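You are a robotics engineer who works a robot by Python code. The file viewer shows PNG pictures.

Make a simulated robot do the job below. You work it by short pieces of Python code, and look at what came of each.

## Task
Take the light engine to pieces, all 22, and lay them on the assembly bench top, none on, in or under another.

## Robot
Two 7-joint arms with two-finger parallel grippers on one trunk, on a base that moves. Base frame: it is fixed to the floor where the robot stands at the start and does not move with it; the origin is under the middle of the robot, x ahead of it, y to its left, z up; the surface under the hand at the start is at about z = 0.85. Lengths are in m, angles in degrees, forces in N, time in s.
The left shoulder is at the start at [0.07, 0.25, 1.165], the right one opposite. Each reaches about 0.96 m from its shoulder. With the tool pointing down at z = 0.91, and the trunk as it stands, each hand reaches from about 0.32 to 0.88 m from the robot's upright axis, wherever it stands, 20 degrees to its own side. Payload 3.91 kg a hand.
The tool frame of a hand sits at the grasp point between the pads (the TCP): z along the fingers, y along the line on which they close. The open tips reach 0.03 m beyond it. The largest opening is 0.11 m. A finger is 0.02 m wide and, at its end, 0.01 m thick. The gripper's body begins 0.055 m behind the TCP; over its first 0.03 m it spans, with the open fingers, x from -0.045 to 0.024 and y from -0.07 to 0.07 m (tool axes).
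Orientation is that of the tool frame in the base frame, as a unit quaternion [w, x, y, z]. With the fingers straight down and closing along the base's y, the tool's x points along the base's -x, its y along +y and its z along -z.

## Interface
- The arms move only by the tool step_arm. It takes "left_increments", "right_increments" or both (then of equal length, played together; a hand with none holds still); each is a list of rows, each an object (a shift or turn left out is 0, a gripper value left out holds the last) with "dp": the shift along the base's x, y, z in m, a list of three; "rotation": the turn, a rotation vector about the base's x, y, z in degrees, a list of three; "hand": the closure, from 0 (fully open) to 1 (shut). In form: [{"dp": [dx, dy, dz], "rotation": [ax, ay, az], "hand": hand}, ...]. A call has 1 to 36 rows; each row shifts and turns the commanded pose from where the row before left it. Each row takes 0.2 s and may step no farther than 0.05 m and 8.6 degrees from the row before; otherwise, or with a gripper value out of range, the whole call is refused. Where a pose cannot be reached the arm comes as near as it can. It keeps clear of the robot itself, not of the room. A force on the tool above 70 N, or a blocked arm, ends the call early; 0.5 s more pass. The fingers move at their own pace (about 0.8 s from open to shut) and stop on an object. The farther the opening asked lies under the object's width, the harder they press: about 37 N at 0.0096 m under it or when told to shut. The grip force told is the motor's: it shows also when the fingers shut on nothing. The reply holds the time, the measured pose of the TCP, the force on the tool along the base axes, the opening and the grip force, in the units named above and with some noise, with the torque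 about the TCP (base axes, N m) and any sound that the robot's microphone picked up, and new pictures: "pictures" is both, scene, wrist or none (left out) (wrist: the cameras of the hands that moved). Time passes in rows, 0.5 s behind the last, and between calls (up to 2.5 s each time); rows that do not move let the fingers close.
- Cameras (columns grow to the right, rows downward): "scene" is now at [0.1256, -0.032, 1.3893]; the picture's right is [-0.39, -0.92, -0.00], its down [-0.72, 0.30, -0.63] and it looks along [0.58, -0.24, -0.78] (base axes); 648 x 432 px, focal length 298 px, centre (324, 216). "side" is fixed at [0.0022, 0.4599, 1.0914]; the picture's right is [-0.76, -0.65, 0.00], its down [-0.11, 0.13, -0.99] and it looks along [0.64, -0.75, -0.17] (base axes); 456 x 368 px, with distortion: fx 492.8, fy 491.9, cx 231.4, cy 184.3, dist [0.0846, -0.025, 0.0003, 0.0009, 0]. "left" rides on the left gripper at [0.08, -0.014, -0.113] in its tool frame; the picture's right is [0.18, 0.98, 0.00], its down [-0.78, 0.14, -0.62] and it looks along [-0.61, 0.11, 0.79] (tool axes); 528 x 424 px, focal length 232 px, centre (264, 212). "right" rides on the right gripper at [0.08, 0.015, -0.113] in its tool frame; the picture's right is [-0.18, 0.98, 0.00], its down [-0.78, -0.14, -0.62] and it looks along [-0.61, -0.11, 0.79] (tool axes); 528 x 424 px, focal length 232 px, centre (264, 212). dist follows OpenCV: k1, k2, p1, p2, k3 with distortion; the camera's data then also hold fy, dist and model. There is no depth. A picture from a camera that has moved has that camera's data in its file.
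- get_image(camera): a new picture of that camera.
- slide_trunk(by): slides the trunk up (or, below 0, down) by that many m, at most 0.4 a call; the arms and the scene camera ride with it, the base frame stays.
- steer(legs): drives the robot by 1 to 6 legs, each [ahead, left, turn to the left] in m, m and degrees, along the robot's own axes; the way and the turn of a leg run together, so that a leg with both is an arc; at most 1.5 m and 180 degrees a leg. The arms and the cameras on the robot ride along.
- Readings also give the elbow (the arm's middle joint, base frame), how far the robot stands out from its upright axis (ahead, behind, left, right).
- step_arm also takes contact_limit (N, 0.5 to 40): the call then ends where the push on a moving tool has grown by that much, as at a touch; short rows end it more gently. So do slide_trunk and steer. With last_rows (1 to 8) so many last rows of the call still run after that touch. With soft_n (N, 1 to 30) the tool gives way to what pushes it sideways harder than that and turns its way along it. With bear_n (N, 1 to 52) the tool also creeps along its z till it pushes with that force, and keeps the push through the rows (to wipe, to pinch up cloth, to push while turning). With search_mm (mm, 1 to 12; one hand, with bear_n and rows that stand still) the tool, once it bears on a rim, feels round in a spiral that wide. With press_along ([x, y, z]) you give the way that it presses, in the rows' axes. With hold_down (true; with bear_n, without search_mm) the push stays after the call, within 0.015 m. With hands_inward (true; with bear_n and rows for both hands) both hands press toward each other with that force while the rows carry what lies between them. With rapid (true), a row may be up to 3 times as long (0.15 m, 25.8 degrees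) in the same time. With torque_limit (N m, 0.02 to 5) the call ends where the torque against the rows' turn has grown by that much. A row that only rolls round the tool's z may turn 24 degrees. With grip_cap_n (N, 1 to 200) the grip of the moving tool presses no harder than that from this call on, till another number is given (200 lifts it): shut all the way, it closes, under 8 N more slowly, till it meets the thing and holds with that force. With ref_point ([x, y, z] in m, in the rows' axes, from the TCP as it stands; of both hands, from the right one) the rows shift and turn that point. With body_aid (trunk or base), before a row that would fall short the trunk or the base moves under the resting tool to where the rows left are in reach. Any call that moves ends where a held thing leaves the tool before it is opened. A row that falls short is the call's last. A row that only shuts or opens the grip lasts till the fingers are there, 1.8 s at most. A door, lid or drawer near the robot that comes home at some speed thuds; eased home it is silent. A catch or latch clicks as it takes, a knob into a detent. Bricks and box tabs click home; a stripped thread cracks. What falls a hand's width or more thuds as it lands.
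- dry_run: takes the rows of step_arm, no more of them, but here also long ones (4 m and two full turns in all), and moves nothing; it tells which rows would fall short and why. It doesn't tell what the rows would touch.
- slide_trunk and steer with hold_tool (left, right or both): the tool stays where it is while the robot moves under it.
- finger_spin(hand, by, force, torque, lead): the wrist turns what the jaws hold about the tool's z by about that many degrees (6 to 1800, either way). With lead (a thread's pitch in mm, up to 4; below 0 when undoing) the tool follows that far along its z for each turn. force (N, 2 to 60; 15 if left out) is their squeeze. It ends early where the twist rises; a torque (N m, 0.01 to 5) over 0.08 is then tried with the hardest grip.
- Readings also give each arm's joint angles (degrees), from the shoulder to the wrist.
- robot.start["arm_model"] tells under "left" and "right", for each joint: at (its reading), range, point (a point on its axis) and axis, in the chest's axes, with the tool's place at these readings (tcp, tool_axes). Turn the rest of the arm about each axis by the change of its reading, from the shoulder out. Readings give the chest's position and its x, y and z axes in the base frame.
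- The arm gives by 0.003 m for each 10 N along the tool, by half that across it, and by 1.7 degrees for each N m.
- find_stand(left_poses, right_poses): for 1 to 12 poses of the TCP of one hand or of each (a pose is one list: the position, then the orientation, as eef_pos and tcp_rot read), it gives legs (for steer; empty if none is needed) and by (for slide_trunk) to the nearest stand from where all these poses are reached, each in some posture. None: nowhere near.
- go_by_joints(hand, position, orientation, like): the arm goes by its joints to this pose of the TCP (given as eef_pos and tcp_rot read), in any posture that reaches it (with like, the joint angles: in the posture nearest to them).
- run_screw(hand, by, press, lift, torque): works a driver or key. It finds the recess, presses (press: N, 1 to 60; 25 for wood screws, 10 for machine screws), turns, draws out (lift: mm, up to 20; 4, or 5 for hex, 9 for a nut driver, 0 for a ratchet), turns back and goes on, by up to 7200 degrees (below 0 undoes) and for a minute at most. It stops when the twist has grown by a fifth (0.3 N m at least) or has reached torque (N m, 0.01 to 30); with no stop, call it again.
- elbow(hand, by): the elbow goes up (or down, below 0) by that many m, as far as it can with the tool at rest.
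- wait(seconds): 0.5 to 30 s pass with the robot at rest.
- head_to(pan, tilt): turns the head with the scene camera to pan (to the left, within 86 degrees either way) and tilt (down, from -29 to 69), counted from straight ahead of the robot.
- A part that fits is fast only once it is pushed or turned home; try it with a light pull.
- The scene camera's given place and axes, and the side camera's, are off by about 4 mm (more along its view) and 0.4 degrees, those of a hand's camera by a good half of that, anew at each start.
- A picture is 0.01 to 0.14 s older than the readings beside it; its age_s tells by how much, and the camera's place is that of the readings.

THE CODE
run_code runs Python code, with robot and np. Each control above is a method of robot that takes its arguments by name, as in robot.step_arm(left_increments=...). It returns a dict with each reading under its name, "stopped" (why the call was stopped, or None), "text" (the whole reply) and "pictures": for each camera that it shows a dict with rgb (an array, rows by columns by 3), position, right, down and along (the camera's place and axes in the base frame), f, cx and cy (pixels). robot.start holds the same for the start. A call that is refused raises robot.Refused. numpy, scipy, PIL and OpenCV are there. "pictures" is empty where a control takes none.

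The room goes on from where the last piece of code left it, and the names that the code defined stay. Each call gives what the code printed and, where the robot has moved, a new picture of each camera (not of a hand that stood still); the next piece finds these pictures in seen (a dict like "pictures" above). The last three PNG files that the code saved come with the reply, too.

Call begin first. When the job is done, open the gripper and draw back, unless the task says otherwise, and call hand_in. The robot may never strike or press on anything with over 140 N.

Request:
begin()

```text
The code runs in /workdir/runs/start0.
t: 0.0
left_eef_pos: [0.6129, 0.0136, 1.148]
left_tcp_rot: [-0.001, -0.001, 1.0, 0.001]
left_force: [0.2, 0.0, 0.4]
left_moment: [-0.01, 0.0, -0.01]
left_grip_width: 0.1099
left_finger_force: 0.1
left_joint angles: [91.4, 12.4, -64.8, 80.4, 86.8, -115.3, 67.6]
left_elbow: [0.4634, 0.3182, 1.1863]
right_eef_pos: [0.3698, -0.4455, 1.1862]
right_tcp_rot: [-0.001, 0.0, 1.0, 0.001]
right_force: [-0.1, 1.3, 0.4]
right_moment: [-0.01, -0.01, 0.01]
right_grip_width: 0.1099
right_finger_force: 0.0
right_joint angles: [16.1, 111.3, 7.4, 121.5, -59.6, 98.6, -147.9]
right_elbow: [0.049, -0.6223, 1.3137]
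trunk travel left (down, up): [-0.6, 0.34]
robot x, y, heading: [-0.0009, -0.0013, -0.2]
stands out: [0.667, 0.29, 0.398, 0.709]
chest position: [0.0041, -0.0015, 1.1644]
chest axes: [[1.0, 0.0, -0.0032], [0.0, 1.0, 0.0016], [0.0032, -0.0016, 1.0]]
head pan, tilt: [-22.8, 50.8]
at 0 s; pictures: scene, right, left, side
```

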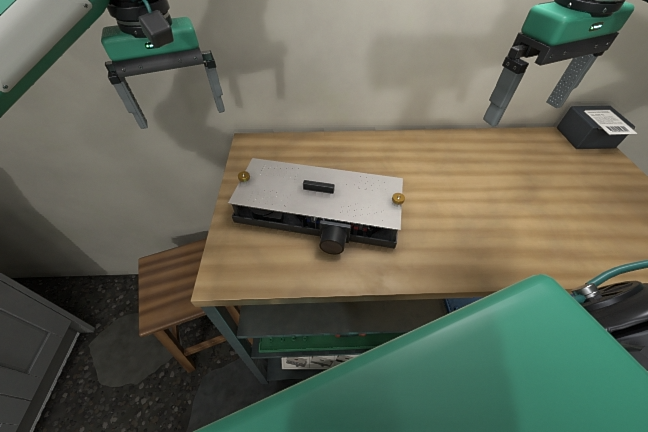

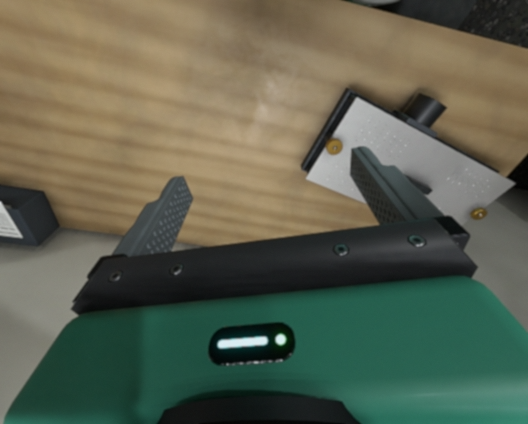

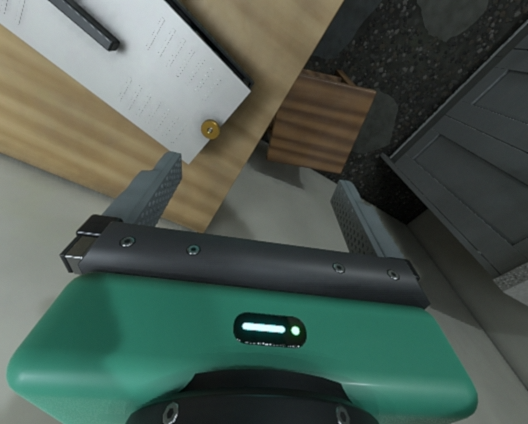

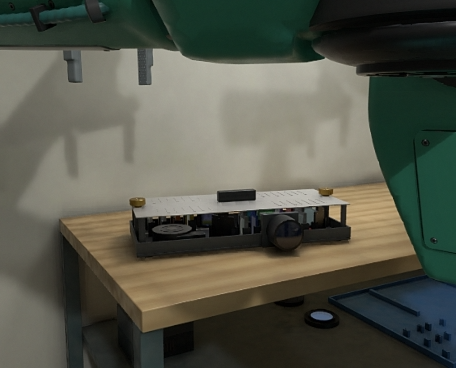

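```python
import json, os
from PIL import Image
import cv2
s=robot.start
for k,v in s.items():
    if k not in('pictures','text'): print(k, v)
for k,p in s['pictures'].items():
    print(k,{a:b for a,b in p.items() if a!='rgb'})
def crop(p,box,scale,name):
    im=Image.fromarray(p['rgb'] if isinstance(p,dict) else p).crop(box)
    im=im.resize((int(im.width*scale),int(im.height*scale)),Image.LANCZOS); im.save(name)
crop(s['pictures']['scene'],(210,140,430,270),5,'a.png')
crop(s['pictures']['side'],(110,170,370,280),5,'b.png')
print(os.listdir('.'))
```

```text
stopped None
t 0.0
left_eef_pos [0.6129, 0.0136, 1.148]
left_tcp_rot [-0.001, -0.001, 1.0, 0.001]
left_force [0.2, 0.0, 0.4]
left_moment [-0.01, 0.0, -0.01]
left_grip_width 0.1099
left_finger_force 0.1
left_joint angles [91.4, 12.4, -64.8, 80.4, 86.8, -115.3, 67.6]
left_elbow [0.4634, 0.3182, 1.1863]
right_eef_pos [0.3698, -0.4455, 1.1862]
right_tcp_rot [-0.001, 0.0, 1.0, 0.001]
right_force [-0.1, 1.3, 0.4]
right_moment [-0.01, -0.01, 0.01]
right_grip_width 0.1099
right_finger_force 0.0
right_joint angles [16.1, 111.3, 7.4, 121.5, -59.6, 98.6, -147.9]
right_elbow [0.049, -0.6223, 1.3137]
trunk travel left (down, up) [-0.6, 0.34]
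robot x, y, heading [-0.0009, -0.0013, -0.2]
stands out [0.667, 0.29, 0.398, 0.709]
chest position [0.0041, -0.0015, 1.1644]
chest axes [[1.0, 0.0, -0.0032], [0.0, 1.0, 0.0016], [0.0032, -0.0016, 1.0]]
head pan, tilt [-22.8, 50.8]
arm_model {'left': {'at': [91.36, 12.37, -64.8, 80.42, 86.8, -115.28, 67.65], 'range': [[-66.0, 170.0], [-23.0, 147.0], [-147.0, 147.0], [2.0, 144.0], [-164.0, 164.0], [-115.0, 115.0], [-172.0, 172.0]], 'point': [[0.0662, 0.1763, 0.0003], [0.0662, 0.2519, 0.0001], [0.1834, 0.2776, 0.0033], [0.4604, 0.3199, 0.0192], [0.5196, 0.2282, 0.0693], [0.6057, 0.0181, 0.1776], [0.606, 0.0179, 0.1226]], 'axis': [[0.0, -1.0, 0.0016], [-0.027, 0.0016, 0.9996], [-0.9764, -0.2143, -0.026], [0.1156, -0.4173, -0.9014], [-0.3422, 0.8352, -0.4306], [-0.9246, -0.381, -0.0042], [-0.0054, 0.0021, 1.0]], 'slides': [False, False, False, False, False, False, False], 'tcp': [0.6067, 0.0177, -0.0124], 'tool_axes': [[-1.0, -0.0007, -0.0054], [-0.0007, 1.0, -0.0021], [0.0054, -0.0021, -1.0]]}, 'right': {'at': [16.14, 111.28, 7.36, 121.48, -59.62, 98.59, -147.88], 'range': [[-66.0, 170.0], [-23.0, 147.0], [-147.0, 147.0], [2.0, 144.0], [-164.0, 164.0], [-115.0, 115.0], [-172.0, 172.0]], 'point': [[0.0662, -0.1725, 0.0008], [0.0662, -0.2481, 0.0009], [0.054, -0.3599, 0.0429], [0.0438, -0.6197, 0.1487], [0.1506, -0.5728, 0.1769], [0.3611, -0.4403, 0.2154], [0.3614, -0.4404, 0.1604]], 'axis': [[0.0, -1.0, 0.0016], [-0.9597, -0.0004, -0.2812], [-0.102, -0.9313, 0.3497], [-0.3828, 0.3613, 0.8502], [0.8363, 0.5265, 0.1529], [-0.5321, 0.8467, -0.0045], [0.0054, -0.0019, -1.0]], 'slides': [False, False, False, False, False, False, False], 'tcp': [0.3621, -0.4407, 0.0254], 'tool_axes': [[-1.0, -0.0005, -0.0054], [-0.0005, 1.0, -0.0019], [0.0054, -0.0019, -1.0]]}}
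scene {'position': array([ 0.1256, -0.032 ,  1.3893]), 'right': array([-3.872e-01, -9.220e-01, -2.000e-04]), 'down': array([-0.7165,  0.301 , -0.6293]), 'along': array([ 0.5803, -0.2435, -0.7771]), 'f': 298.3, 'cx': 324.0, 'cy': 216.0, 'age_s': 0.078}
right {'position': array([ 0.2893, -0.4296,  1.3011]), 'right': array([1.769e-01, 9.842e-01, 7.000e-04]), 'down': array([ 0.7774, -0.1402,  0.6132]), 'along': array([ 0.6036, -0.1079, -0.7899]), 'f': 232.1, 'cx': 264.0, 'cy': 212.0, 'age_s': 0.065}
left {'position': array([5.3370e-01, 2.0000e-04, 1.2613e+00]), 'right': array([-1.789e-01,  9.839e-01,  2.000e-04]), 'down': array([0.7757, 0.1409, 0.6153]), 'along': array([ 0.6053,  0.1102, -0.7884]), 'f': 232.1, 'cx': 264.0, 'cy': 212.0, 'age_s': 0.072}
side {'position': array([0.0022, 0.4599, 1.0914]), 'right': array([-0.7592, -0.6509,  0.    ]), 'down': array([-0.1074,  0.1252, -0.9863]), 'along': array([ 0.6419, -0.7488, -0.165 ]), 'f': 492.8, 'cx': 231.4, 'cy': 184.3, 'fy': 491.9, 'dist': array([ 0.0846, -0.025 ,  0.0003,  0.0009,  0.    ]), 'model': 'radial', 'age_s': 0.088}
['now.json', '.link', '.new', 'a.png', '.mark', '.shown', 'printed.txt', 'pics', 'b.png']
at 0 s; pictures: a.png, b.png
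```

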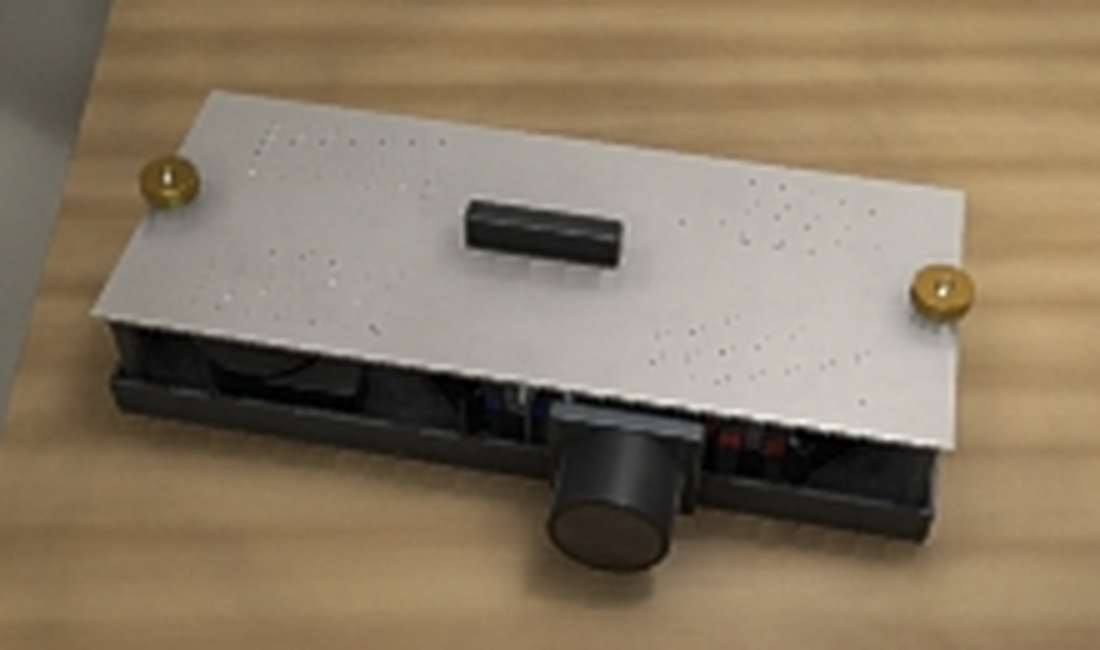

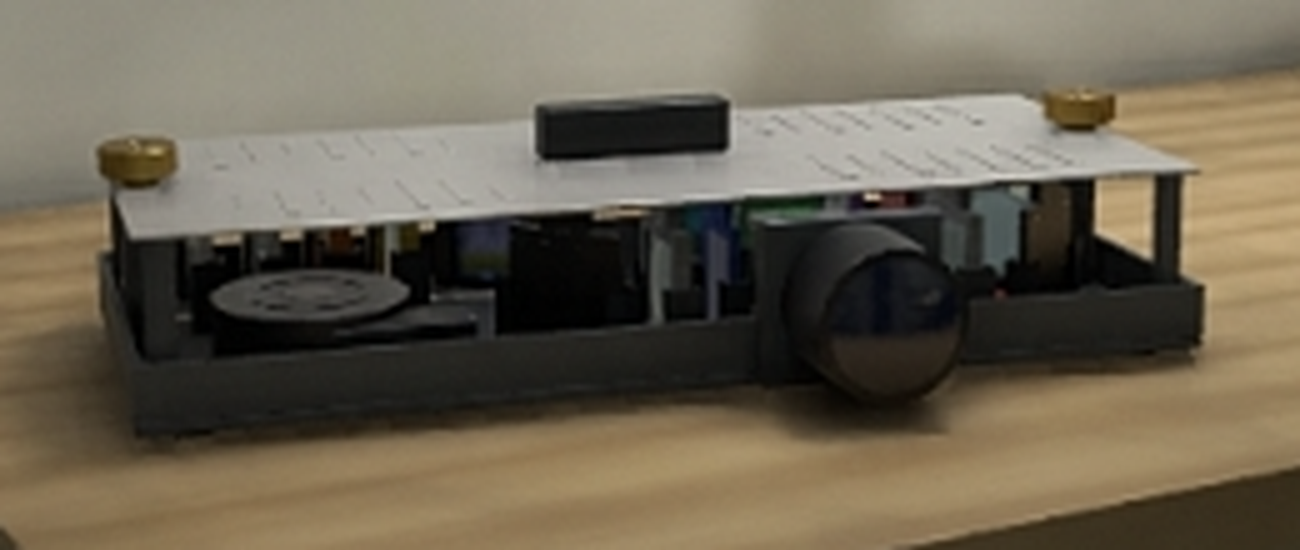

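```python
from scipy.spatial.transform import Rotation as Rot
np.set_printoptions(precision=4,suppress=True,linewidth=150)
def ray(p,u,v):
    if 'dist' in p:
        K=np.array([[p['f'],0,p['cx']],[0,p['fy'],p['cy']],[0,0,1]])
        x,y=cv2.undistortPoints(np.array([[[u,v]]],float),K,np.array(p['dist']))[0,0]
    else: x=(u-p['cx'])/p['f']; y=(v-p['cy'])/p['f']
    d=np.array(p['along'])+x*np.array(p['right'])+y*np.array(p['down'])
    return np.array(p['position']),d/np.linalg.norm(d)
def onz(p,u,v,z):
    o,d=ray(p,u,v); return o+d*(z-o[2])/d[2]
def proj(p,X):
    X=np.asarray(X,float)-p['position']
    z=X@p['along']; x=X@p['right']/z; y=X@p['down']/z
    if 'dist' in p:
        r2=x*x+y*y; k=p['dist']; s_=1+k[0]*r2+k[1]*r2*r2
        return np.stack([x*s_*p['f']+p['cx'],y*s_*p['fy']+p['cy']],-1)
    return np.stack([x*p['f']+p['cx'],y*p['f']+p['cy']],-1)
def tri(obs):
    A=np.zeros((3,3));b=np.zeros(3)
    for p,u,v in obs:
        o,d=ray(p,u,v); M=np.eye(3)-np.outer(d,d); A+=M;b+=M@o
    X=np.linalg.solve(A,b)
    return X,[np.round(proj(p,X)-[u,v],1).tolist() for p,u,v in obs]
P=s['pictures']
print('nutL',tri([(P['scene'],243.8,175.5),(P['side'],137.6,199.5),(P['left'],210,129),(P['right'],479,213)]))
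print('nutR',tri([(P['scene'],398.6,198),(P['side'],326,189.5),(P['right'],334,146)]))
print('bench FL',tri([(P['scene'],191,302),(P['side'],142,315)]))
print('bench BL',tri([(P['scene'],233,133),(P['side'],60,219),(P['left'],206,232)]))
for n,uv in dict(FL=(191,302),BL=(233,133),Fr=(500,293),Br=(560,126),box=(578,148),R1=(648,180),R2=(617,147)).items(): print(n,onz(P['scene'],*uv,0.85))
print('cover FL',tri([(P['scene'],228.6,202.6),(P['side'],136,217.5),(P['left'],251,91)]))
print('cover BL',tri([(P['scene'],252.6,158.2),(P['left'],190,163),(P['right'],515,184)]))
print('cover FR',tri([(P['scene'],400.6,229.6),(P['side'],349.6,204),(P['right'],357,96)]))
print('cover BR',tri([(P['scene'],403,178),(P['side'],315,189),(P['right'],306,179)]))
```

```text
nutL (array([ 0.6513, -0.0548,  0.9297]), [[-1.3, -1.7], [-0.3, -0.1], [0.5, -2.6], [-2.0, -0.4]])
nutR (array([ 0.4564, -0.3405,  0.929 ]), [[0.1, -1.2], [0.3, 0.8], [0.5, -0.7]])
bench FL (array([0.4365, 0.1128, 0.8449]), [[-0.2, -0.2], [0.4, 0.3]])
bench BL (array([ 0.9316, -0.0721,  0.8498]), [[-0.5, -0.2], [-1.5, -0.2], [-1.3, -1.1]])
FL [0.433  0.1111 0.85  ]
BL [ 0.93   -0.0732  0.85  ]
Fr [ 0.2214 -0.4394  0.85  ]
Br [ 0.5756 -1.0087  0.85  ]
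box [ 0.4778 -0.9656  0.85  ]
R1 [ 0.3149 -1.0172  0.85  ]
R2 [ 0.4378 -1.0724  0.85  ]
cover FL (array([ 0.5974, -0.0072,  0.9136]), [[-0.7, -1.2], [-0.6, 1.1], [-1.0, -2.2]])
cover BL (array([ 0.6118, -0.0647,  0.9957]), [[-7.7, 2.5], [1.6, -55.2], [-7.5, 35.2]])
cover FR (array([ 0.3893, -0.3049,  0.9175]), [[-0.5, -0.4], [0.6, 0.2], [-0.0, -0.1]])
cover BR (array([ 0.5134, -0.3905,  0.9183]), [[0.4, -1.3], [-1.4, -0.0], [-0.3, -2.3]])
at 0 s; pictures: none, as the robot has not moved
```

```python
ims=[]
H={}
for i,(pan,tilt) in enumerate([(-55,40),(15,69),(-22,25)]):
    r=robot.head_to(pan=pan,tilt=tilt); H[i]=r['pictures']['scene']; Image.fromarray(H[i]['rgb']).save(f'h{i}.png')
r=robot.head_to(pan=-22,tilt=48)
print(r['text'])
```

```text
t: 6.0
left_eef_pos: [0.6131, 0.0134, 1.1481]
left_tcp_rot: [-0.001, -0.001, 1.0, 0.001]
left_force: [0.5, 0.0, -0.5]
left_moment: [-0.01, -0.03, 0.0]
left_grip_width: 0.1099
left_finger_force: 0.1
left_joint angles: [91.4, 12.3, -64.8, 80.3, 86.8, -115.3, 67.6]
left_elbow: [0.4634, 0.3182, 1.1863]
right_eef_pos: [0.3699, -0.4457, 1.186]
right_tcp_rot: [-0.001, 0.0, 1.0, 0.001]
right_force: [0.6, 0.1, -0.3]
right_moment: [0.01, 0.01, -0.04]
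right_grip_width: 0.1099
right_finger_force: 0.0
right_joint angles: [16.1, 111.2, 7.3, 121.4, -59.6, 98.6, -147.9]
right_elbow: [0.049, -0.6223, 1.3137]
trunk travel left (down, up): [-0.6, 0.34]
robot x, y, heading: [-0.0009, -0.0013, -0.2]
stands out: [0.667, 0.29, 0.398, 0.709]
chest position: [0.0041, -0.0015, 1.1644]
chest axes: [[1.0, 0.0, -0.0032], [0.0, 1.0, 0.0016], [0.0032, -0.0016, 1.0]]
head pan, tilt: [-22.0, 47.9]
at 6 s; pictures: scene, side, h0.png, h1.png, h2.png
```

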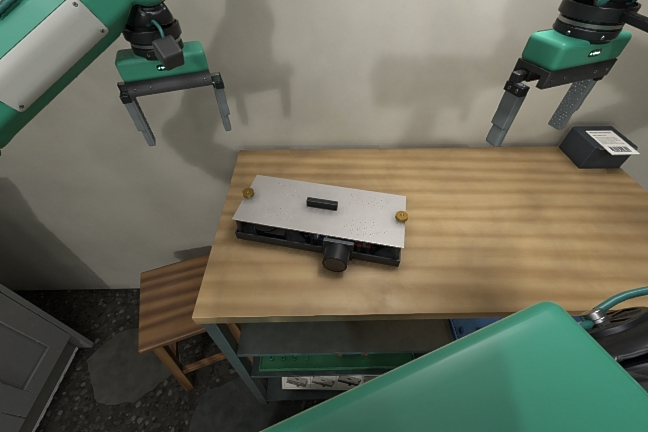

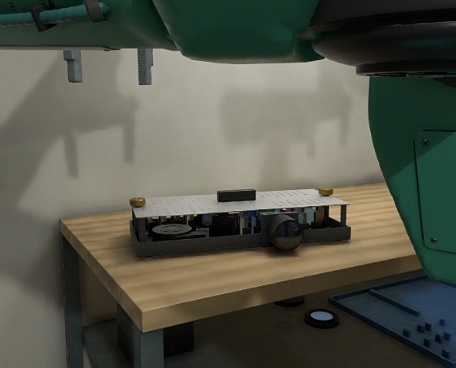

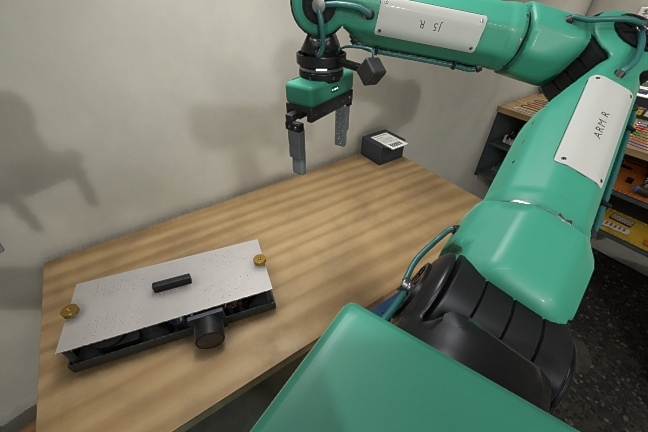

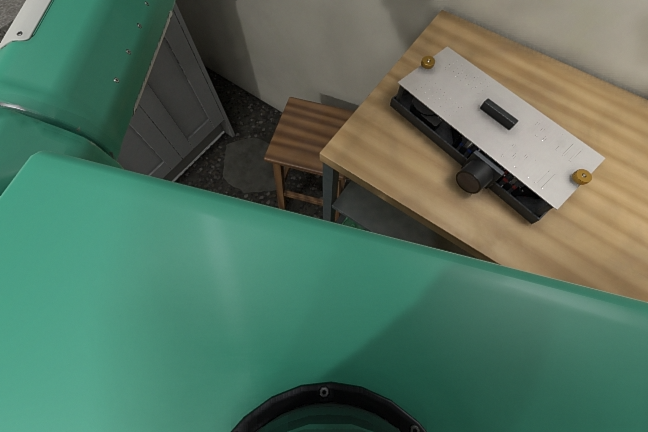

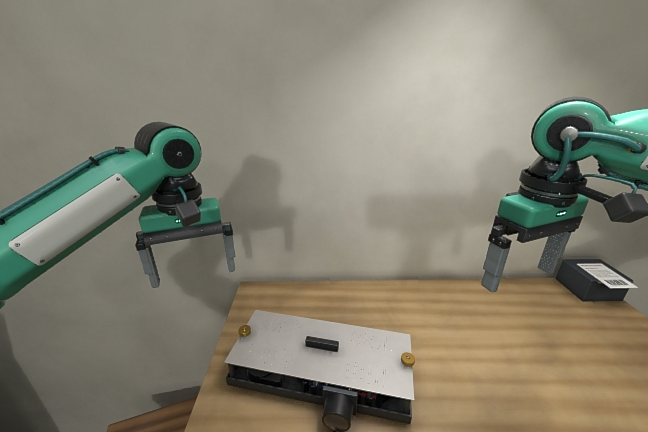

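```python
R0=np.diag([-1.,1,-1])
ST={}
def upd(r):
    global ST
    ST=r
    if r.get('stopped'): print('STOPPED:',r['stopped'])
    for k in r:
        if 'sound' in k or 'heard' in k: print(k,r[k])
    return r
upd(r)
KEYS0=set(r.keys())
def q2R(q): return Rot.from_quat([q[1],q[2],q[3],q[0]]).as_matrix()
def R2q(R):
    x,y,z,w=Rot.from_matrix(R).as_quat(); return [float(w),float(x),float(y),float(z)]
def Rz(a): return Rot.from_euler('z',a,degrees=True).as_matrix()
def Rx(a): return Rot.from_euler('x',a,degrees=True).as_matrix()
def Ry(a): return Rot.from_euler('y',a,degrees=True).as_matrix()
def Rd(yaw,pitch=0,roll=0): return Rz(yaw)@Ry(pitch)@Rx(roll)@R0
def pos(h='right'): return np.array(ST[h+'_eef_pos'],float)
def rot(h='right'): return q2R(ST[h+'_tcp_rot'])
def yawof(h='right'):
    R=rot(h); return np.degrees(np.arctan2(-R[0,1],R[1,1]))
def mkrows(p0,Ra,p1,Rb,step=0.03,astep=7,via=None):
    dp=np.array(p1,float)-p0
    rv=Rot.from_matrix(Rb@Ra.T).as_rotvec(degrees=True) if via is None else np.array(via,float)
    n=max(1,int(np.ceil(max(np.linalg.norm(dp)/step,np.linalg.norm(rv)/astep))))
    return [{'dp':(dp/n).tolist(),'rotation':(rv/n).tolist()} for i in range(n)]
def extra(r):
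    base=('t:','left_','right_','trunk travel','robot x','stands out','chest ','head pan')
    for l in r['text'].split('\n'):
        if not l.startswith(base) and l.strip(): print('  >>',l)
def run(h,rows,**kw):
    r=None
    for i in range(0,len(rows),36):
        r=robot.step_arm(**{h+'_increments':rows[i:i+36]},**kw); upd(r); extra(r)
        if r['stopped']: break
    return r
def mv(p=None,R=None,h='right',step=0.03,astep=7,hand=None,via=None,**kw):
    p=pos(h) if p is None else np.array(p,float)
    R=rot(h) if R is None else R
    rows=mkrows(pos(h),rot(h),p,R,step,astep,via)
    if hand is not None: rows[0]['hand']=hand
    r=run(h,rows,**kw)
    e=pos(h)-p; ea=np.linalg.norm(Rot.from_matrix(rot(h)@R.T).as_rotvec(degrees=True))
    if np.linalg.norm(e)>0.002 or ea>1.2: print('  off by',e,round(ea,2))
    return r
def dry(p,R,h='right',via=None):
    rows=mkrows(pos(h),rot(h),p,R,0.05,8.5,via)
    r=robot.dry_run(**{h+'_increments':rows[:36]}); return r['text']
def st(h='right'):
    print(h,'p',pos(h),'yaw %.1f'%yawof(h),'z',rot(h)[:,2],'F',ST[h+'_force'],'M',ST[h+'_moment'],'w',ST[h+'_grip_width'],'ff',ST[h+'_finger_force'],'q',ST[h+'_joint angles'])
def pic(c='right'):
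    r=robot.get_image(camera=c); p=r['pictures'][c]
    if c in('left','right'):
        p['tcp']=pos(c); p['R']=rot(c)
    return p
EY=-34.3
EO=np.array([0.5539,-0.1977,0]); EU=Rz(EY)@np.array([0,-1.,0]); EV=Rz(EY)@np.array([1.,0,0])
def E(u,v,z): return EO+u*EU+v*EV+np.array([0,0,z])
def toE(X): X=np.asarray(X)-EO; return np.stack([X@EU,X@EV,X[...,2]],-1)
print(dry(E(0.1,-0.02,1.06),Rd(EY)))
```

```text
every row is in reach
at 6 s; pictures: scene, side
```

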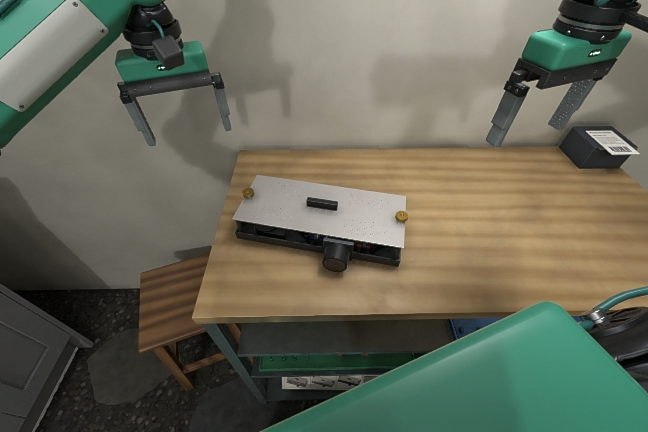

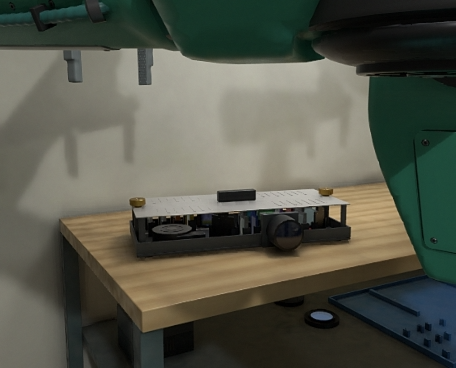

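```python
print(dry([0.50,0.30,1.17],Rd(0),'left'))
mv([0.50,0.30,1.17],Rd(0),'left'); st('left')
V={}
mv(E(0.173,0,1.06),Rd(EY)); st(); V['a']=pic()
mv(E(0.173,0,0.99),Rd(EY)); st(); V['b']=pic()
for k in 'ab': crop(V[k],(0,0,528,300),2,f'{k}.png')
```

```text
every row is in reach
  >> left joints allow a turn about the tool's z of: [230.0, -120.0]
  off by [0.0018 0.0023 0.0006] 0.11
left p [0.5018 0.3023 1.1706] yaw 0.1 z [ 0.  0. -1.] F [-0.4, -0.5, -0.4] M [0.03, -0.01, 0.0] w 0.1099 ff 0.1 q [110.6, 58.4, -84.5, 110.0, 108.6, -107.4, 55.0]
  >> right joints allow a turn about the tool's z of: [290.0, -70.0]
right p [ 0.4557 -0.3397  1.0602] yaw -34.7 z [-0.0005 -0.0082 -1.    ] F [0.5, -0.7, 0.0] M [0.01, 0.02, 0.02] w 0.1099 ff 0.1 q [-21.9, 131.1, 18.9, 123.3, -61.0, 64.1, -104.2]
  >> right joints allow a turn about the tool's z of: [280.0, -70.0]
  off by [-0.0013 -0.0033  0.0004] 0.67
right p [ 0.4551 -0.3439  0.9904] yaw -33.8 z [ 0.0004  0.0082 -1.    ] F [0.6, -0.1, 0.9] M [0.0, -0.03, -0.01] w 0.1099 ff 0.2 q [-30.0, 130.9, 16.1, 124.8, -68.6, 54.9, -101.5]
at 13 s; pictures: scene, right, left, side, a.png, b.png
```

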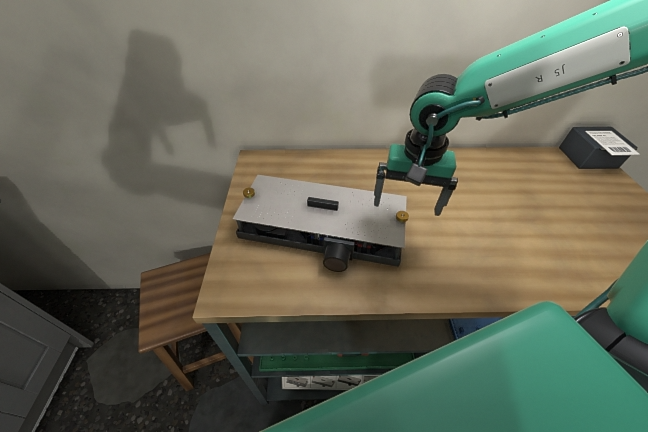

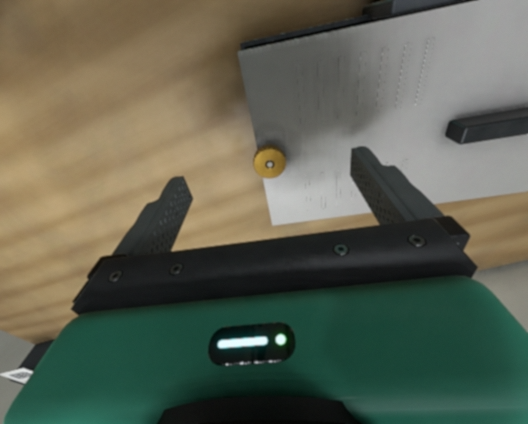

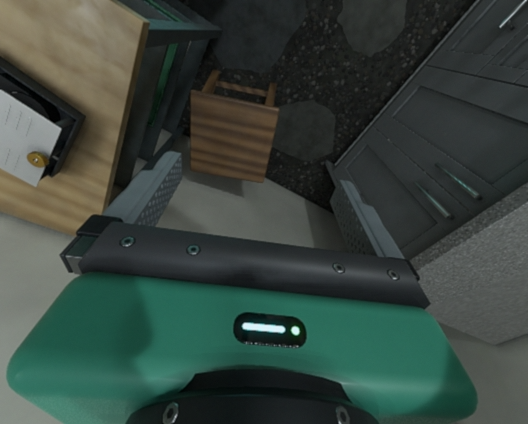

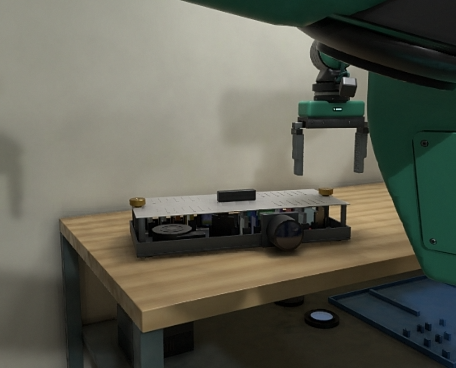

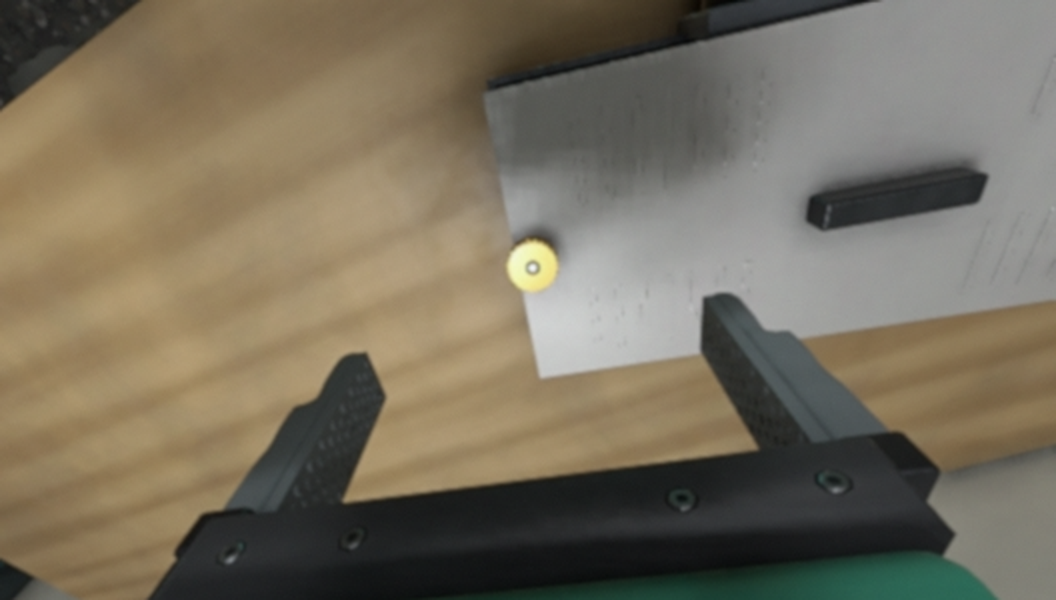

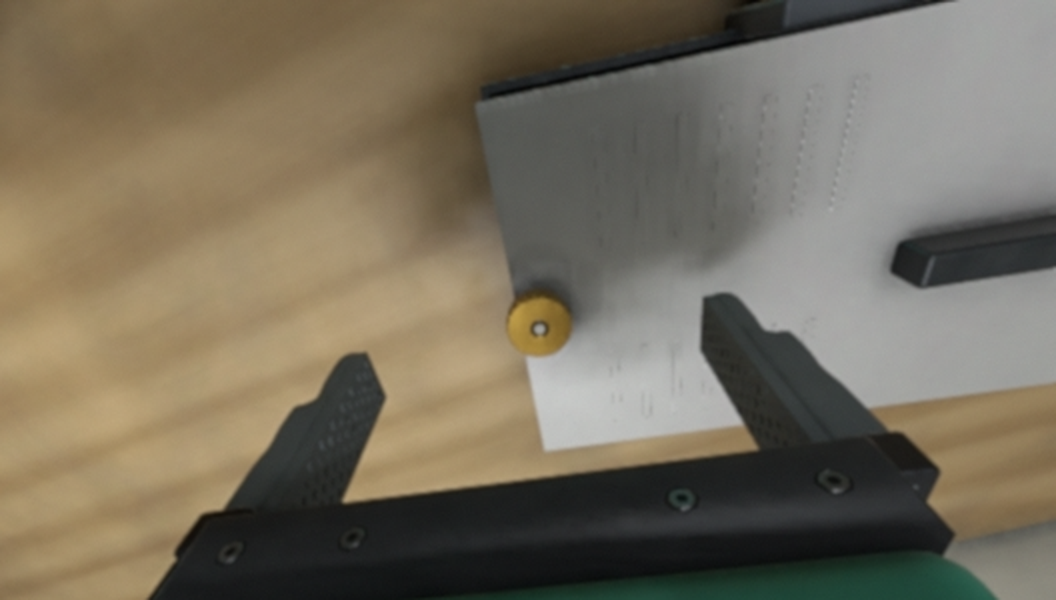

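```python
def settle(t=0.5): 
    r=robot.wait(seconds=t); upd(r); return r
def extra(r):
    base=('t:','left_','right_','trunk travel','robot x','stands out','chest ','head pan','left joints allow','right joints allow')
    for l in r['text'].split('\n'):
        if not l.startswith(base) and l.strip(): print('  >>',l)
def settle(t=0.5): 
    r=robot.wait(seconds=t); upd(r); extra(r); return r
def wrap(a): return (a+180)%360-180
def mv(p=None,R=None,h='right',step=0.03,astep=7,hand=None,via=None,fix=True,**kw):
    p=pos(h) if p is None else np.array(p,float)
    R=rot(h) if R is None else R
    rows=mkrows(pos(h),rot(h),p,R,step,astep,via)
    if hand is not None: rows[0]['hand']=hand
    r=run(h,rows,**kw); stopped=r['stopped']
    settle(0.8)
    for it in range(2):
        e=pos(h)-p; ea=np.linalg.norm(Rot.from_matrix(rot(h)@R.T).as_rotvec(degrees=True))
        if stopped or not fix or np.linalg.norm(e)>0.008 or (np.linalg.norm(e)<0.0005 and ea<0.3): break
        run(h,mkrows(pos(h),rot(h),p,R)); settle(0.5)
    e=pos(h)-p; ea=np.linalg.norm(Rot.from_matrix(rot(h)@R.T).as_rotvec(degrees=True))
    if not stopped and (np.linalg.norm(e)>0.001 or ea>0.7): print('  off by',e,round(ea,2))
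    return stopped
settle(); st()
CAL=[]
for (u,v,z,y) in [(0.173,0,0.985,0),(0.13,0.03,1.0,0),(0.173,0,1.0,-45),(0.173,0,0.985,-90),(0.173,0,1.06,-90),(0.173,0,1.0,-135),(0.173,0,0.985,-180),(0.173,-0.02,1.06,-180)]:
    mv(E(u,v,z),Rd(EY+y)); st(); CAL.append(pic())
W=np.vstack([np.hstack([c['rgb'][:300] for c in CAL[i:i+2]]) for i in range(0,8,2)])
Image.fromarray(W).save('a.png')
```

```text
right p [ 0.4552 -0.3439  0.9904] yaw -33.8 z [ 0.0004  0.0082 -1.    ] F [0.0, 0.5, -0.8] M [0.0, 0.02, -0.01] w 0.1099 ff 0.1 q [-30.0, 130.9, 16.1, 124.8, -68.6, 54.9, -101.5]
  off by [-0.0004  0.0007 -0.001 ] 0.37
right p [ 0.456  -0.3399  0.984 ] yaw -34.4 z [ 0.0018  0.0057 -1.    ] F [0.3, 0.3, -0.2] M [0.01, -0.02, 0.0] w 0.1099 ff 0.1 q [-31.0, 131.6, 16.3, 124.9, -69.4, 53.8, -100.0]
  off by [0.0025 0.0001 0.0004] 0.29
right p [ 0.5079 -0.3219  1.0004] yaw -34.4 z [-0.0031 -0.0032 -1.    ] F [0.3, -0.7, -0.2] M [0.04, -0.01, 0.01] w 0.1099 ff 0.1 q [-37.6, 134.8, 25.1, 116.5, -65.1, 58.1, -102.0]
  off by [-0.0009  0.0011 -0.0002] 0.5
right p [ 0.4555 -0.3395  0.9998] yaw -79.1 z [ 0.0066  0.0049 -1.    ] F [0.3, 0.9, 0.1] M [-0.02, 0.01, -0.02] w 0.1099 ff 0.2 q [-28.7, 131.7, 16.2, 124.9, -67.6, 55.2, -56.2]
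  off by [ 0.0006  0.0006 -0.0008] 0.4
right p [ 0.457  -0.34    0.9842] yaw -124.5 z [ 0.0044  0.0046 -1.    ] F [-1.2, -0.2, -0.3] M [0.01, -0.01, 0.01] w 0.1099 ff 0.1 q [-30.7, 132.3, 15.7, 124.9, -68.9, 53.3, -10.1]
  off by [-0.0004 -0.0015 -0.0007] 0.39
right p [ 0.456  -0.3421  1.0593] yaw -123.9 z [-0.0008 -0.0027 -1.    ] F [-0.5, -0.3, -0.7] M [0.0, -0.01, 0.01] w 0.1099 ff 0.1 q [-21.6, 131.5, 18.1, 123.2, -60.7, 63.4, -15.2]
  off by [ 0.0004  0.0012 -0.0008] 0.08
right p [ 0.4568 -0.3394  0.9992] yaw -169.2 z [ 0.  0. -1.] F [0.2, 0.4, -0.2] M [-0.01, 0.01, -0.01] w 0.1099 ff 0.1 q [-28.4, 133.3, 15.4, 124.6, -66.3, 54.3, 33.2]
  off by [ 0.0004  0.0007 -0.0006] 0.22
right p [ 0.4568 -0.3399  0.9844] yaw 145.6 z [ 0.0025  0.0013 -1.    ] F [0.8, 0.0, -0.4] M [-0.02, -0.01, 0.02] w 0.1099 ff 0.0 q [-30.2, 133.7, 14.5, 124.8, -67.7, 51.9, 79.2]
  off by [ 0.0012 -0.0002  0.0007] 0.28
right p [ 0.4411 -0.3295  1.0607] yaw 145.4 z [ 0.0006  0.0019 -1.    ] F [0.5, 0.0, 0.3] M [0.04, 0.01, 0.02] w 0.1099 ff 0.1 q [-19.5, 132.3, 17.3, 126.2, -59.9, 61.9, 77.2]
at 47 s; pictures: scene, right, side, a.png
```

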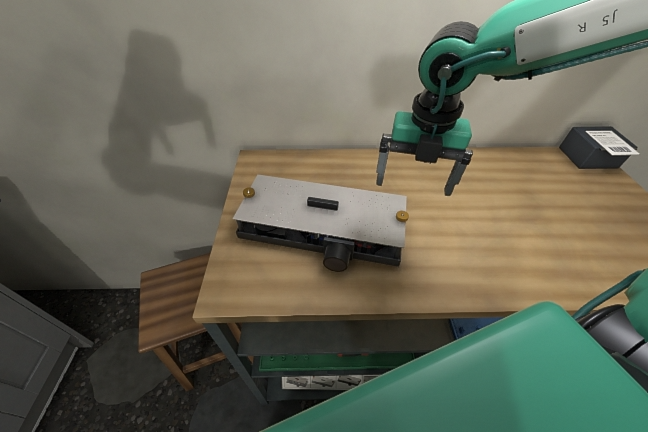

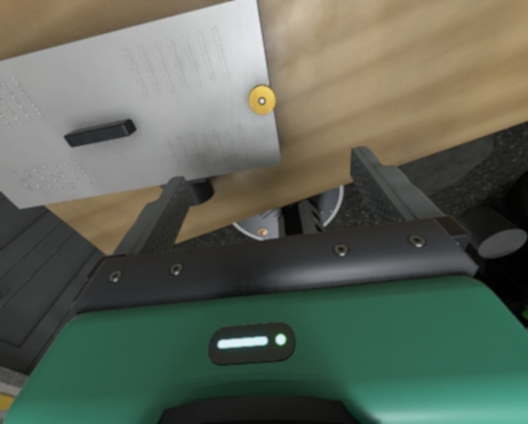

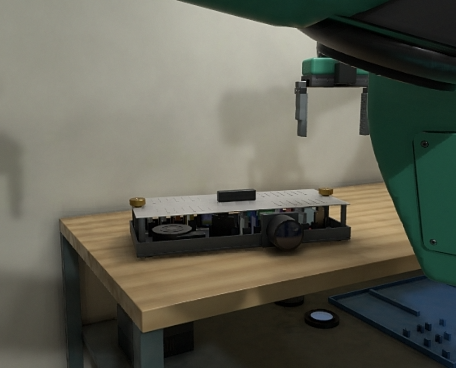

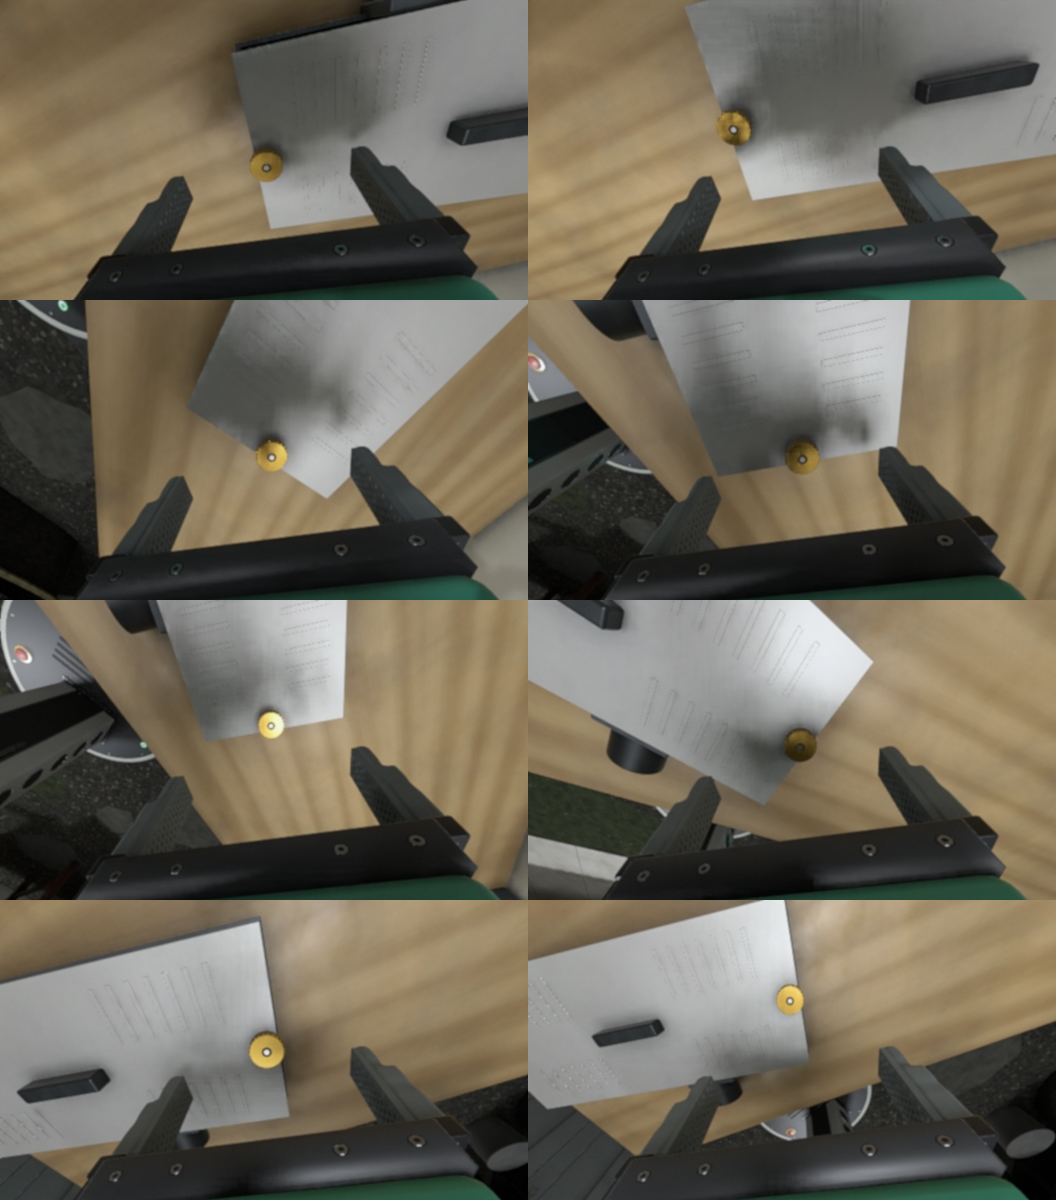

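```python
from scipy.optimize import least_squares
def studc(p,u,v):
    im=p['rgb'].astype(float); 
    for it in range(3):
        y,x=np.mgrid[int(v)-6:int(v)+8,int(u)-6:int(u)+8]
        a=im[y,x]; yel=(a[...,0]-a[...,2])/(a[...,0]+a[...,2]+1)
        rr=np.hypot(x-u,y-v); bg=np.median(yel[(rr>5)&(rr<7)])
        w=np.clip(bg*0.7-yel,0,None)*(rr<5.5)
        u=(w*x).sum()/w.sum(); v=(w*y).sum()/w.sum()
    return u,v
def corner(p,u,v,w=4):
    g=cv2.cvtColor(p['rgb'],cv2.COLOR_RGB2GRAY).astype(np.float32)
    b=p['rgb'][...,2].astype(np.float32)
    c=cv2.cornerSubPix(b,np.array([[[u,v]]],np.float32),(w,w),(-1,-1),(3,30,0.01))[0,0]
    return float(c[0]),float(c[1])
OB=[]
for i,uv in enumerate([(266,168),(205,130),(271,157),(274,159),(271,126),(272,147),(266,152),(262,101)]): OB.append((i,0,*studc(CAL[i],*uv)))
for i,uv in {0:(233,52),1:(158,8),2:(187,107),4:(206,141),5:(237,205),6:(289,216),7:(280,162)}.items(): OB.append((i,1,*corner(CAL[i],*uv)))
for i,uv in {0:(271,229),1:(224,200),2:(327,198),4:(343,117),5:(345,62),6:(259,21)}.items(): OB.append((i,2,*corner(CAL[i],*uv)))
print(np.array(OB))
def corr(p,c):
    q=dict(p); B=np.stack([p['right'],p['down'],p['along']],1)
    B2=B@Rot.from_rotvec(c[3:6]).as_matrix()
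    q['position']=p['position']+B@c[:3]; q['right'],q['down'],q['along']=B2.T
    return q
X0=np.array([[0.4564,-0.3405,0.929],[0.3893,-0.3049,0.9175],[0.5134,-0.3905,0.9183]])
def res(x):
    c=x[:6]; X=x[6:].reshape(-1,3); r=[]
    for i,j,u,v in OB: r+=list((proj(corr(CAL[i],c),X[j])-[u,v])/(0.4 if j==0 else 0.8))
    return np.r_[r,c[:3]/0.003,c[3:]/0.005]
o=least_squares(res,np.r_[np.zeros(6),X0.ravel()],loss='soft_l1')
print(o.x[:3]*1000,np.degrees(o.x[3:6]),o.x[6:].reshape(-1,3)); print(np.round(o.fun,1))
print(np.sqrt(np.diag(np.linalg.inv(o.jac.T@o.jac)))*1000)
for c in CAL[:3]: print(c['R'].T@(c['position']-c['tcp']), c['R'].T@c['along'])
```

```text
[[  0.       0.     266.0001 167.4254]
 [  1.       0.     205.057  129.441 ]
 [  2.       0.     271.1777 157.1622]
 [  3.       0.     273.9442 159.107 ]
 [  4.       0.     273.4091 125.3636]
 [  5.       0.     271.8845 147.2211]
 [  6.       0.     266.2503 151.8636]
 [  7.       0.     261.5144 100.6099]
 [  0.       1.     231.3179  52.2089]
 [  1.       1.     155.8289   6.1155]
 [  2.       1.     183.9798 107.4399]
 [  4.       1.     203.7833 140.5354]
 [  5.       1.     235.2521 205.0814]
 [  6.       1.     288.9727 215.8553]
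 [  7.       1.     279.7926 164.0788]
 [  0.       2.     270.0399 228.3543]
 [  1.       2.     224.1687 199.806 ]
 [  2.       2.     326.4091 198.1583]
 [  4.       2.     342.6321 117.0757]
 [  5.       2.     344.9733  61.4891]
 [  6.       2.     258.4499  21.2691]]
[-1.7476  1.1841  1.4127] [ 0.0118  0.1935 -0.3054] [[ 0.4603 -0.3445  0.9286]
 [ 0.3908 -0.3083  0.9146]
 [ 0.5197 -0.3956  0.9142]]
[-3.5 -2.1 -0.5  2.9  1.9 -1.1  2.  -0.1 -6.9  0.1  0.6 -0.3 -0.4  2.2 -0.  -0.1 -1.8  0.2 -0.  -0.   2.4 -1.9  0.3  0.6 -0.  -0.7 -1.   1.3  1.2
  0.3 -1.4 -1.2 -0.2  1.1  0.6 -0.7  1.  -0.   0.6 -0.4  0.   1.3 -0.6  0.4  0.5  0.   0.7 -1.1]
[0.9722 2.2386 2.8172 3.736  5.1076 5.1706 0.2665 0.2883 3.7539 0.7997 0.6211 3.9346 0.6789 0.783  3.8831]
[ 0.0804  0.0147 -0.1145] [-0.6072 -0.1087  0.7871]
[ 0.0813  0.0139 -0.1134] [-0.6057 -0.1091  0.7882]
[ 0.0797  0.0133 -0.1136] [-0.6056 -0.1104  0.7882]
at 47 s; pictures: none, as the robot has not moved
```

```python
for i in range(5):
    r=robot.get_image(camera='right'); p=r['pictures']['right']
    print({k:r[k] for k in r if k in('t','right_eef_pos','right_tcp_rot')},p['position'],p['along'],studc(p,262,101))
print(r.keys())
for i in range(4):
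    settle(); st()
```

```text
{} [ 0.4963 -0.3873  1.1743] [-0.4349  0.4366 -0.7875] (np.float64(261.52291848463784), np.float64(100.60430277605026))
{} [ 0.4963 -0.3873  1.1743] [-0.4349  0.4366 -0.7875] (np.float64(261.51725213391995), np.float64(100.60732414147087))
{} [ 0.4963 -0.3873  1.1743] [-0.4349  0.4366 -0.7875] (np.float64(261.5213893541112), np.float64(100.62817620172217))
{} [ 0.4963 -0.3873  1.1743] [-0.4349  0.4366 -0.7875] (np.float64(261.52240763139173), np.float64(100.59760877474632))
{} [ 0.4963 -0.3873  1.1743] [-0.4349  0.4366 -0.7875] (np.float64(261.5301910272555), np.float64(100.60387686958393))
dict_keys(['stopped', 'text', 'taken', 'pictures'])
right p [ 0.441  -0.3295  1.0607] yaw 145.4 z [ 0.0006  0.0019 -1.    ] F [0.9, 0.4, 0.5] M [-0.03, -0.01, 0.0] w 0.1099 ff 0.0 q [-19.5, 132.3, 17.3, 126.2, -59.9, 61.9, 77.2]
right p [ 0.441  -0.3295  1.0607] yaw 145.4 z [ 0.0006  0.0019 -1.    ] F [0.6, 0.1, 0.0] M [0.01, 0.02, 0.05] w 0.1099 ff 0.0 q [-19.5, 132.3, 17.3, 126.2, -59.9, 61.9, 77.2]
right p [ 0.441  -0.3295  1.0607] yaw 145.4 z [ 0.0006  0.0019 -1.    ] F [0.6, 1.0, 0.2] M [0.02, 0.04, 0.03] w 0.1099 ff 0.1 q [-19.5, 132.3, 17.3, 126.2, -59.9, 61.9, 77.2]
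right p [ 0.441  -0.3295  1.0607] yaw 145.4 z [ 0.0006  0.0019 -1.    ] F [-0.1, -0.3, -0.5] M [0.0, -0.01, 0.02] w 0.1099 ff 0.1 q [-19.5, 132.3, 17.3, 126.2, -59.9, 61.9, 77.2]
at 49 s; pictures: scene, side
```

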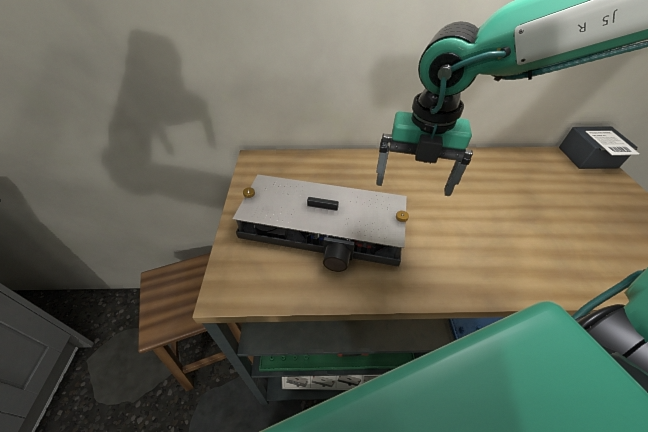

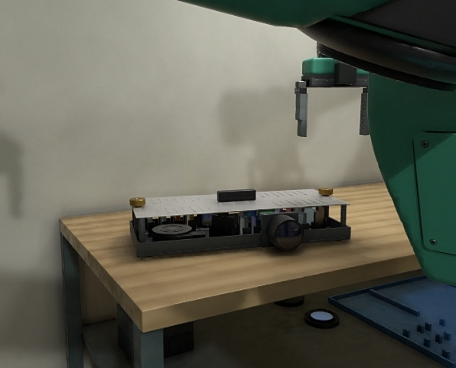

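```python
OFF=[];RB=[]
for c in CAL:
    B=np.stack([c['right'],c['down'],c['along']],1)
    OFF.append(c['R'].T@(c['position']-c['tcp'])); RB.append(Rot.from_matrix(c['R'].T@B))
OFFm=np.mean(OFF,0); RBm=Rot.concatenate(RB).mean()
for c,a,b in zip(CAL,OFF,RB): print(a,(c['R']@(a-OFFm))*1000,(b*RBm.inv()).as_rotvec(degrees=True))
OB=[o_ for o_ in OB if not(o_[0]==4 and o_[1]==0)]+[(4,0,270.8,125.6)]
def fromtcp(c):
    q=dict(c); q['position']=c['tcp']+c['R']@OFFm; q['right'],q['down'],q['along']=(c['R']@RBm.as_matrix()).T; return q
for name,CC in (('given',CAL),('tcp',[fromtcp(c) for c in CAL])):
    def res(x):
        c=x[:6]; X=x[6:].reshape(-1,3); r=[]
        for i,j,u,v in OB: r+=list((proj(corr(CC[i],c),X[j])-[u,v])/(0.4 if j==0 else 1))
        return np.r_[r,c[:3]/0.003,c[3:]/0.005]
    o=least_squares(res,np.r_[np.zeros(6),X0.ravel()],loss='soft_l1')
    print(name,o.cost,o.x[:3]*1000,np.degrees(o.x[3:6]),o.x[6:].reshape(-1,3)); print(np.round(o.fun,1))
```

```text
[ 0.0804  0.0147 -0.1145] [-0.2277  0.7098  0.5526] [-0.0346 -0.0813 -0.0691]
[ 0.0813  0.0139 -0.1134] [-1.4829  0.5882 -0.5204] [-0.0295  0.0212 -0.0371]
[ 0.0797  0.0133 -0.1136] [-0.8433 -0.2808 -0.3116] [-0.0538  0.0101  0.1134]
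[ 0.0795  0.0124 -0.1147] [-1.6645  0.7715  0.7636] [-0.0777 -0.0442 -0.0735]
[ 0.0797  0.0135 -0.1136] [-0.6397  0.3365 -0.3217] [ 0.0173 -0.0799 -0.0692]
[ 0.0796  0.0143 -0.1143] [-0.1409 -0.0719  0.3738] [-0.0158  0.0722  0.0432]
[ 0.0799  0.0156 -0.1136] [-0.6844 -1.2058 -0.2954] [0.0704 0.0608 0.1015]
[ 0.0782  0.0161 -0.1137] [-2.3934 -0.6284 -0.2515] [ 0.1236  0.0411 -0.0092]
given 18.367301091810447 [-1.6934  1.1196  1.2256] [ 0.0171  0.1984 -0.3041] [[ 0.4602 -0.3445  0.9282]
 [ 0.3906 -0.3083  0.9142]
 [ 0.5198 -0.3958  0.9138]]
[-4.  -2.4 -0.6  2.8  1.4 -1.1  1.7 -0.   0.5 -0.2 -0.4  2.1  0.   0.1 -1.6  0.1  0.   0.1  1.8 -1.5  0.1  0.6 -0.  -0.6 -0.8  1.   1.   0.3 -1.2
 -1.  -0.1  1.   0.4 -0.5  0.8  0.   0.4 -0.4 -0.1  0.9 -0.6 -0.3 -0.6  0.4  0.4  0.1  0.7 -1.1]
tcp 12.29464804585135 [-1.4406  0.737   0.7867] [-0.084   0.0837 -0.0295] [[ 0.4612 -0.3444  0.9286]
 [ 0.3916 -0.3081  0.9146]
 [ 0.52   -0.3955  0.9152]]
[ 0.  -0.  -0.4  1.1  1.4 -0.5 -0.9  1.8 -0.  -2.1 -0.  -0.7  1.3  2.2 -0.2  1.1 -0.5 -0.8  1.9 -1.   0.   0.8 -0.2 -1.  -0.6  0.   1.5  0.7  0.1
 -0.1 -0.3  0.3 -0.1 -0.2  0.2  0.1  0.2 -0.7  0.3  0.5 -1.1 -0.5 -0.5  0.2  0.3 -0.3  0.3 -0.1]
at 49 s; pictures: none, as the robot has not moved
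```

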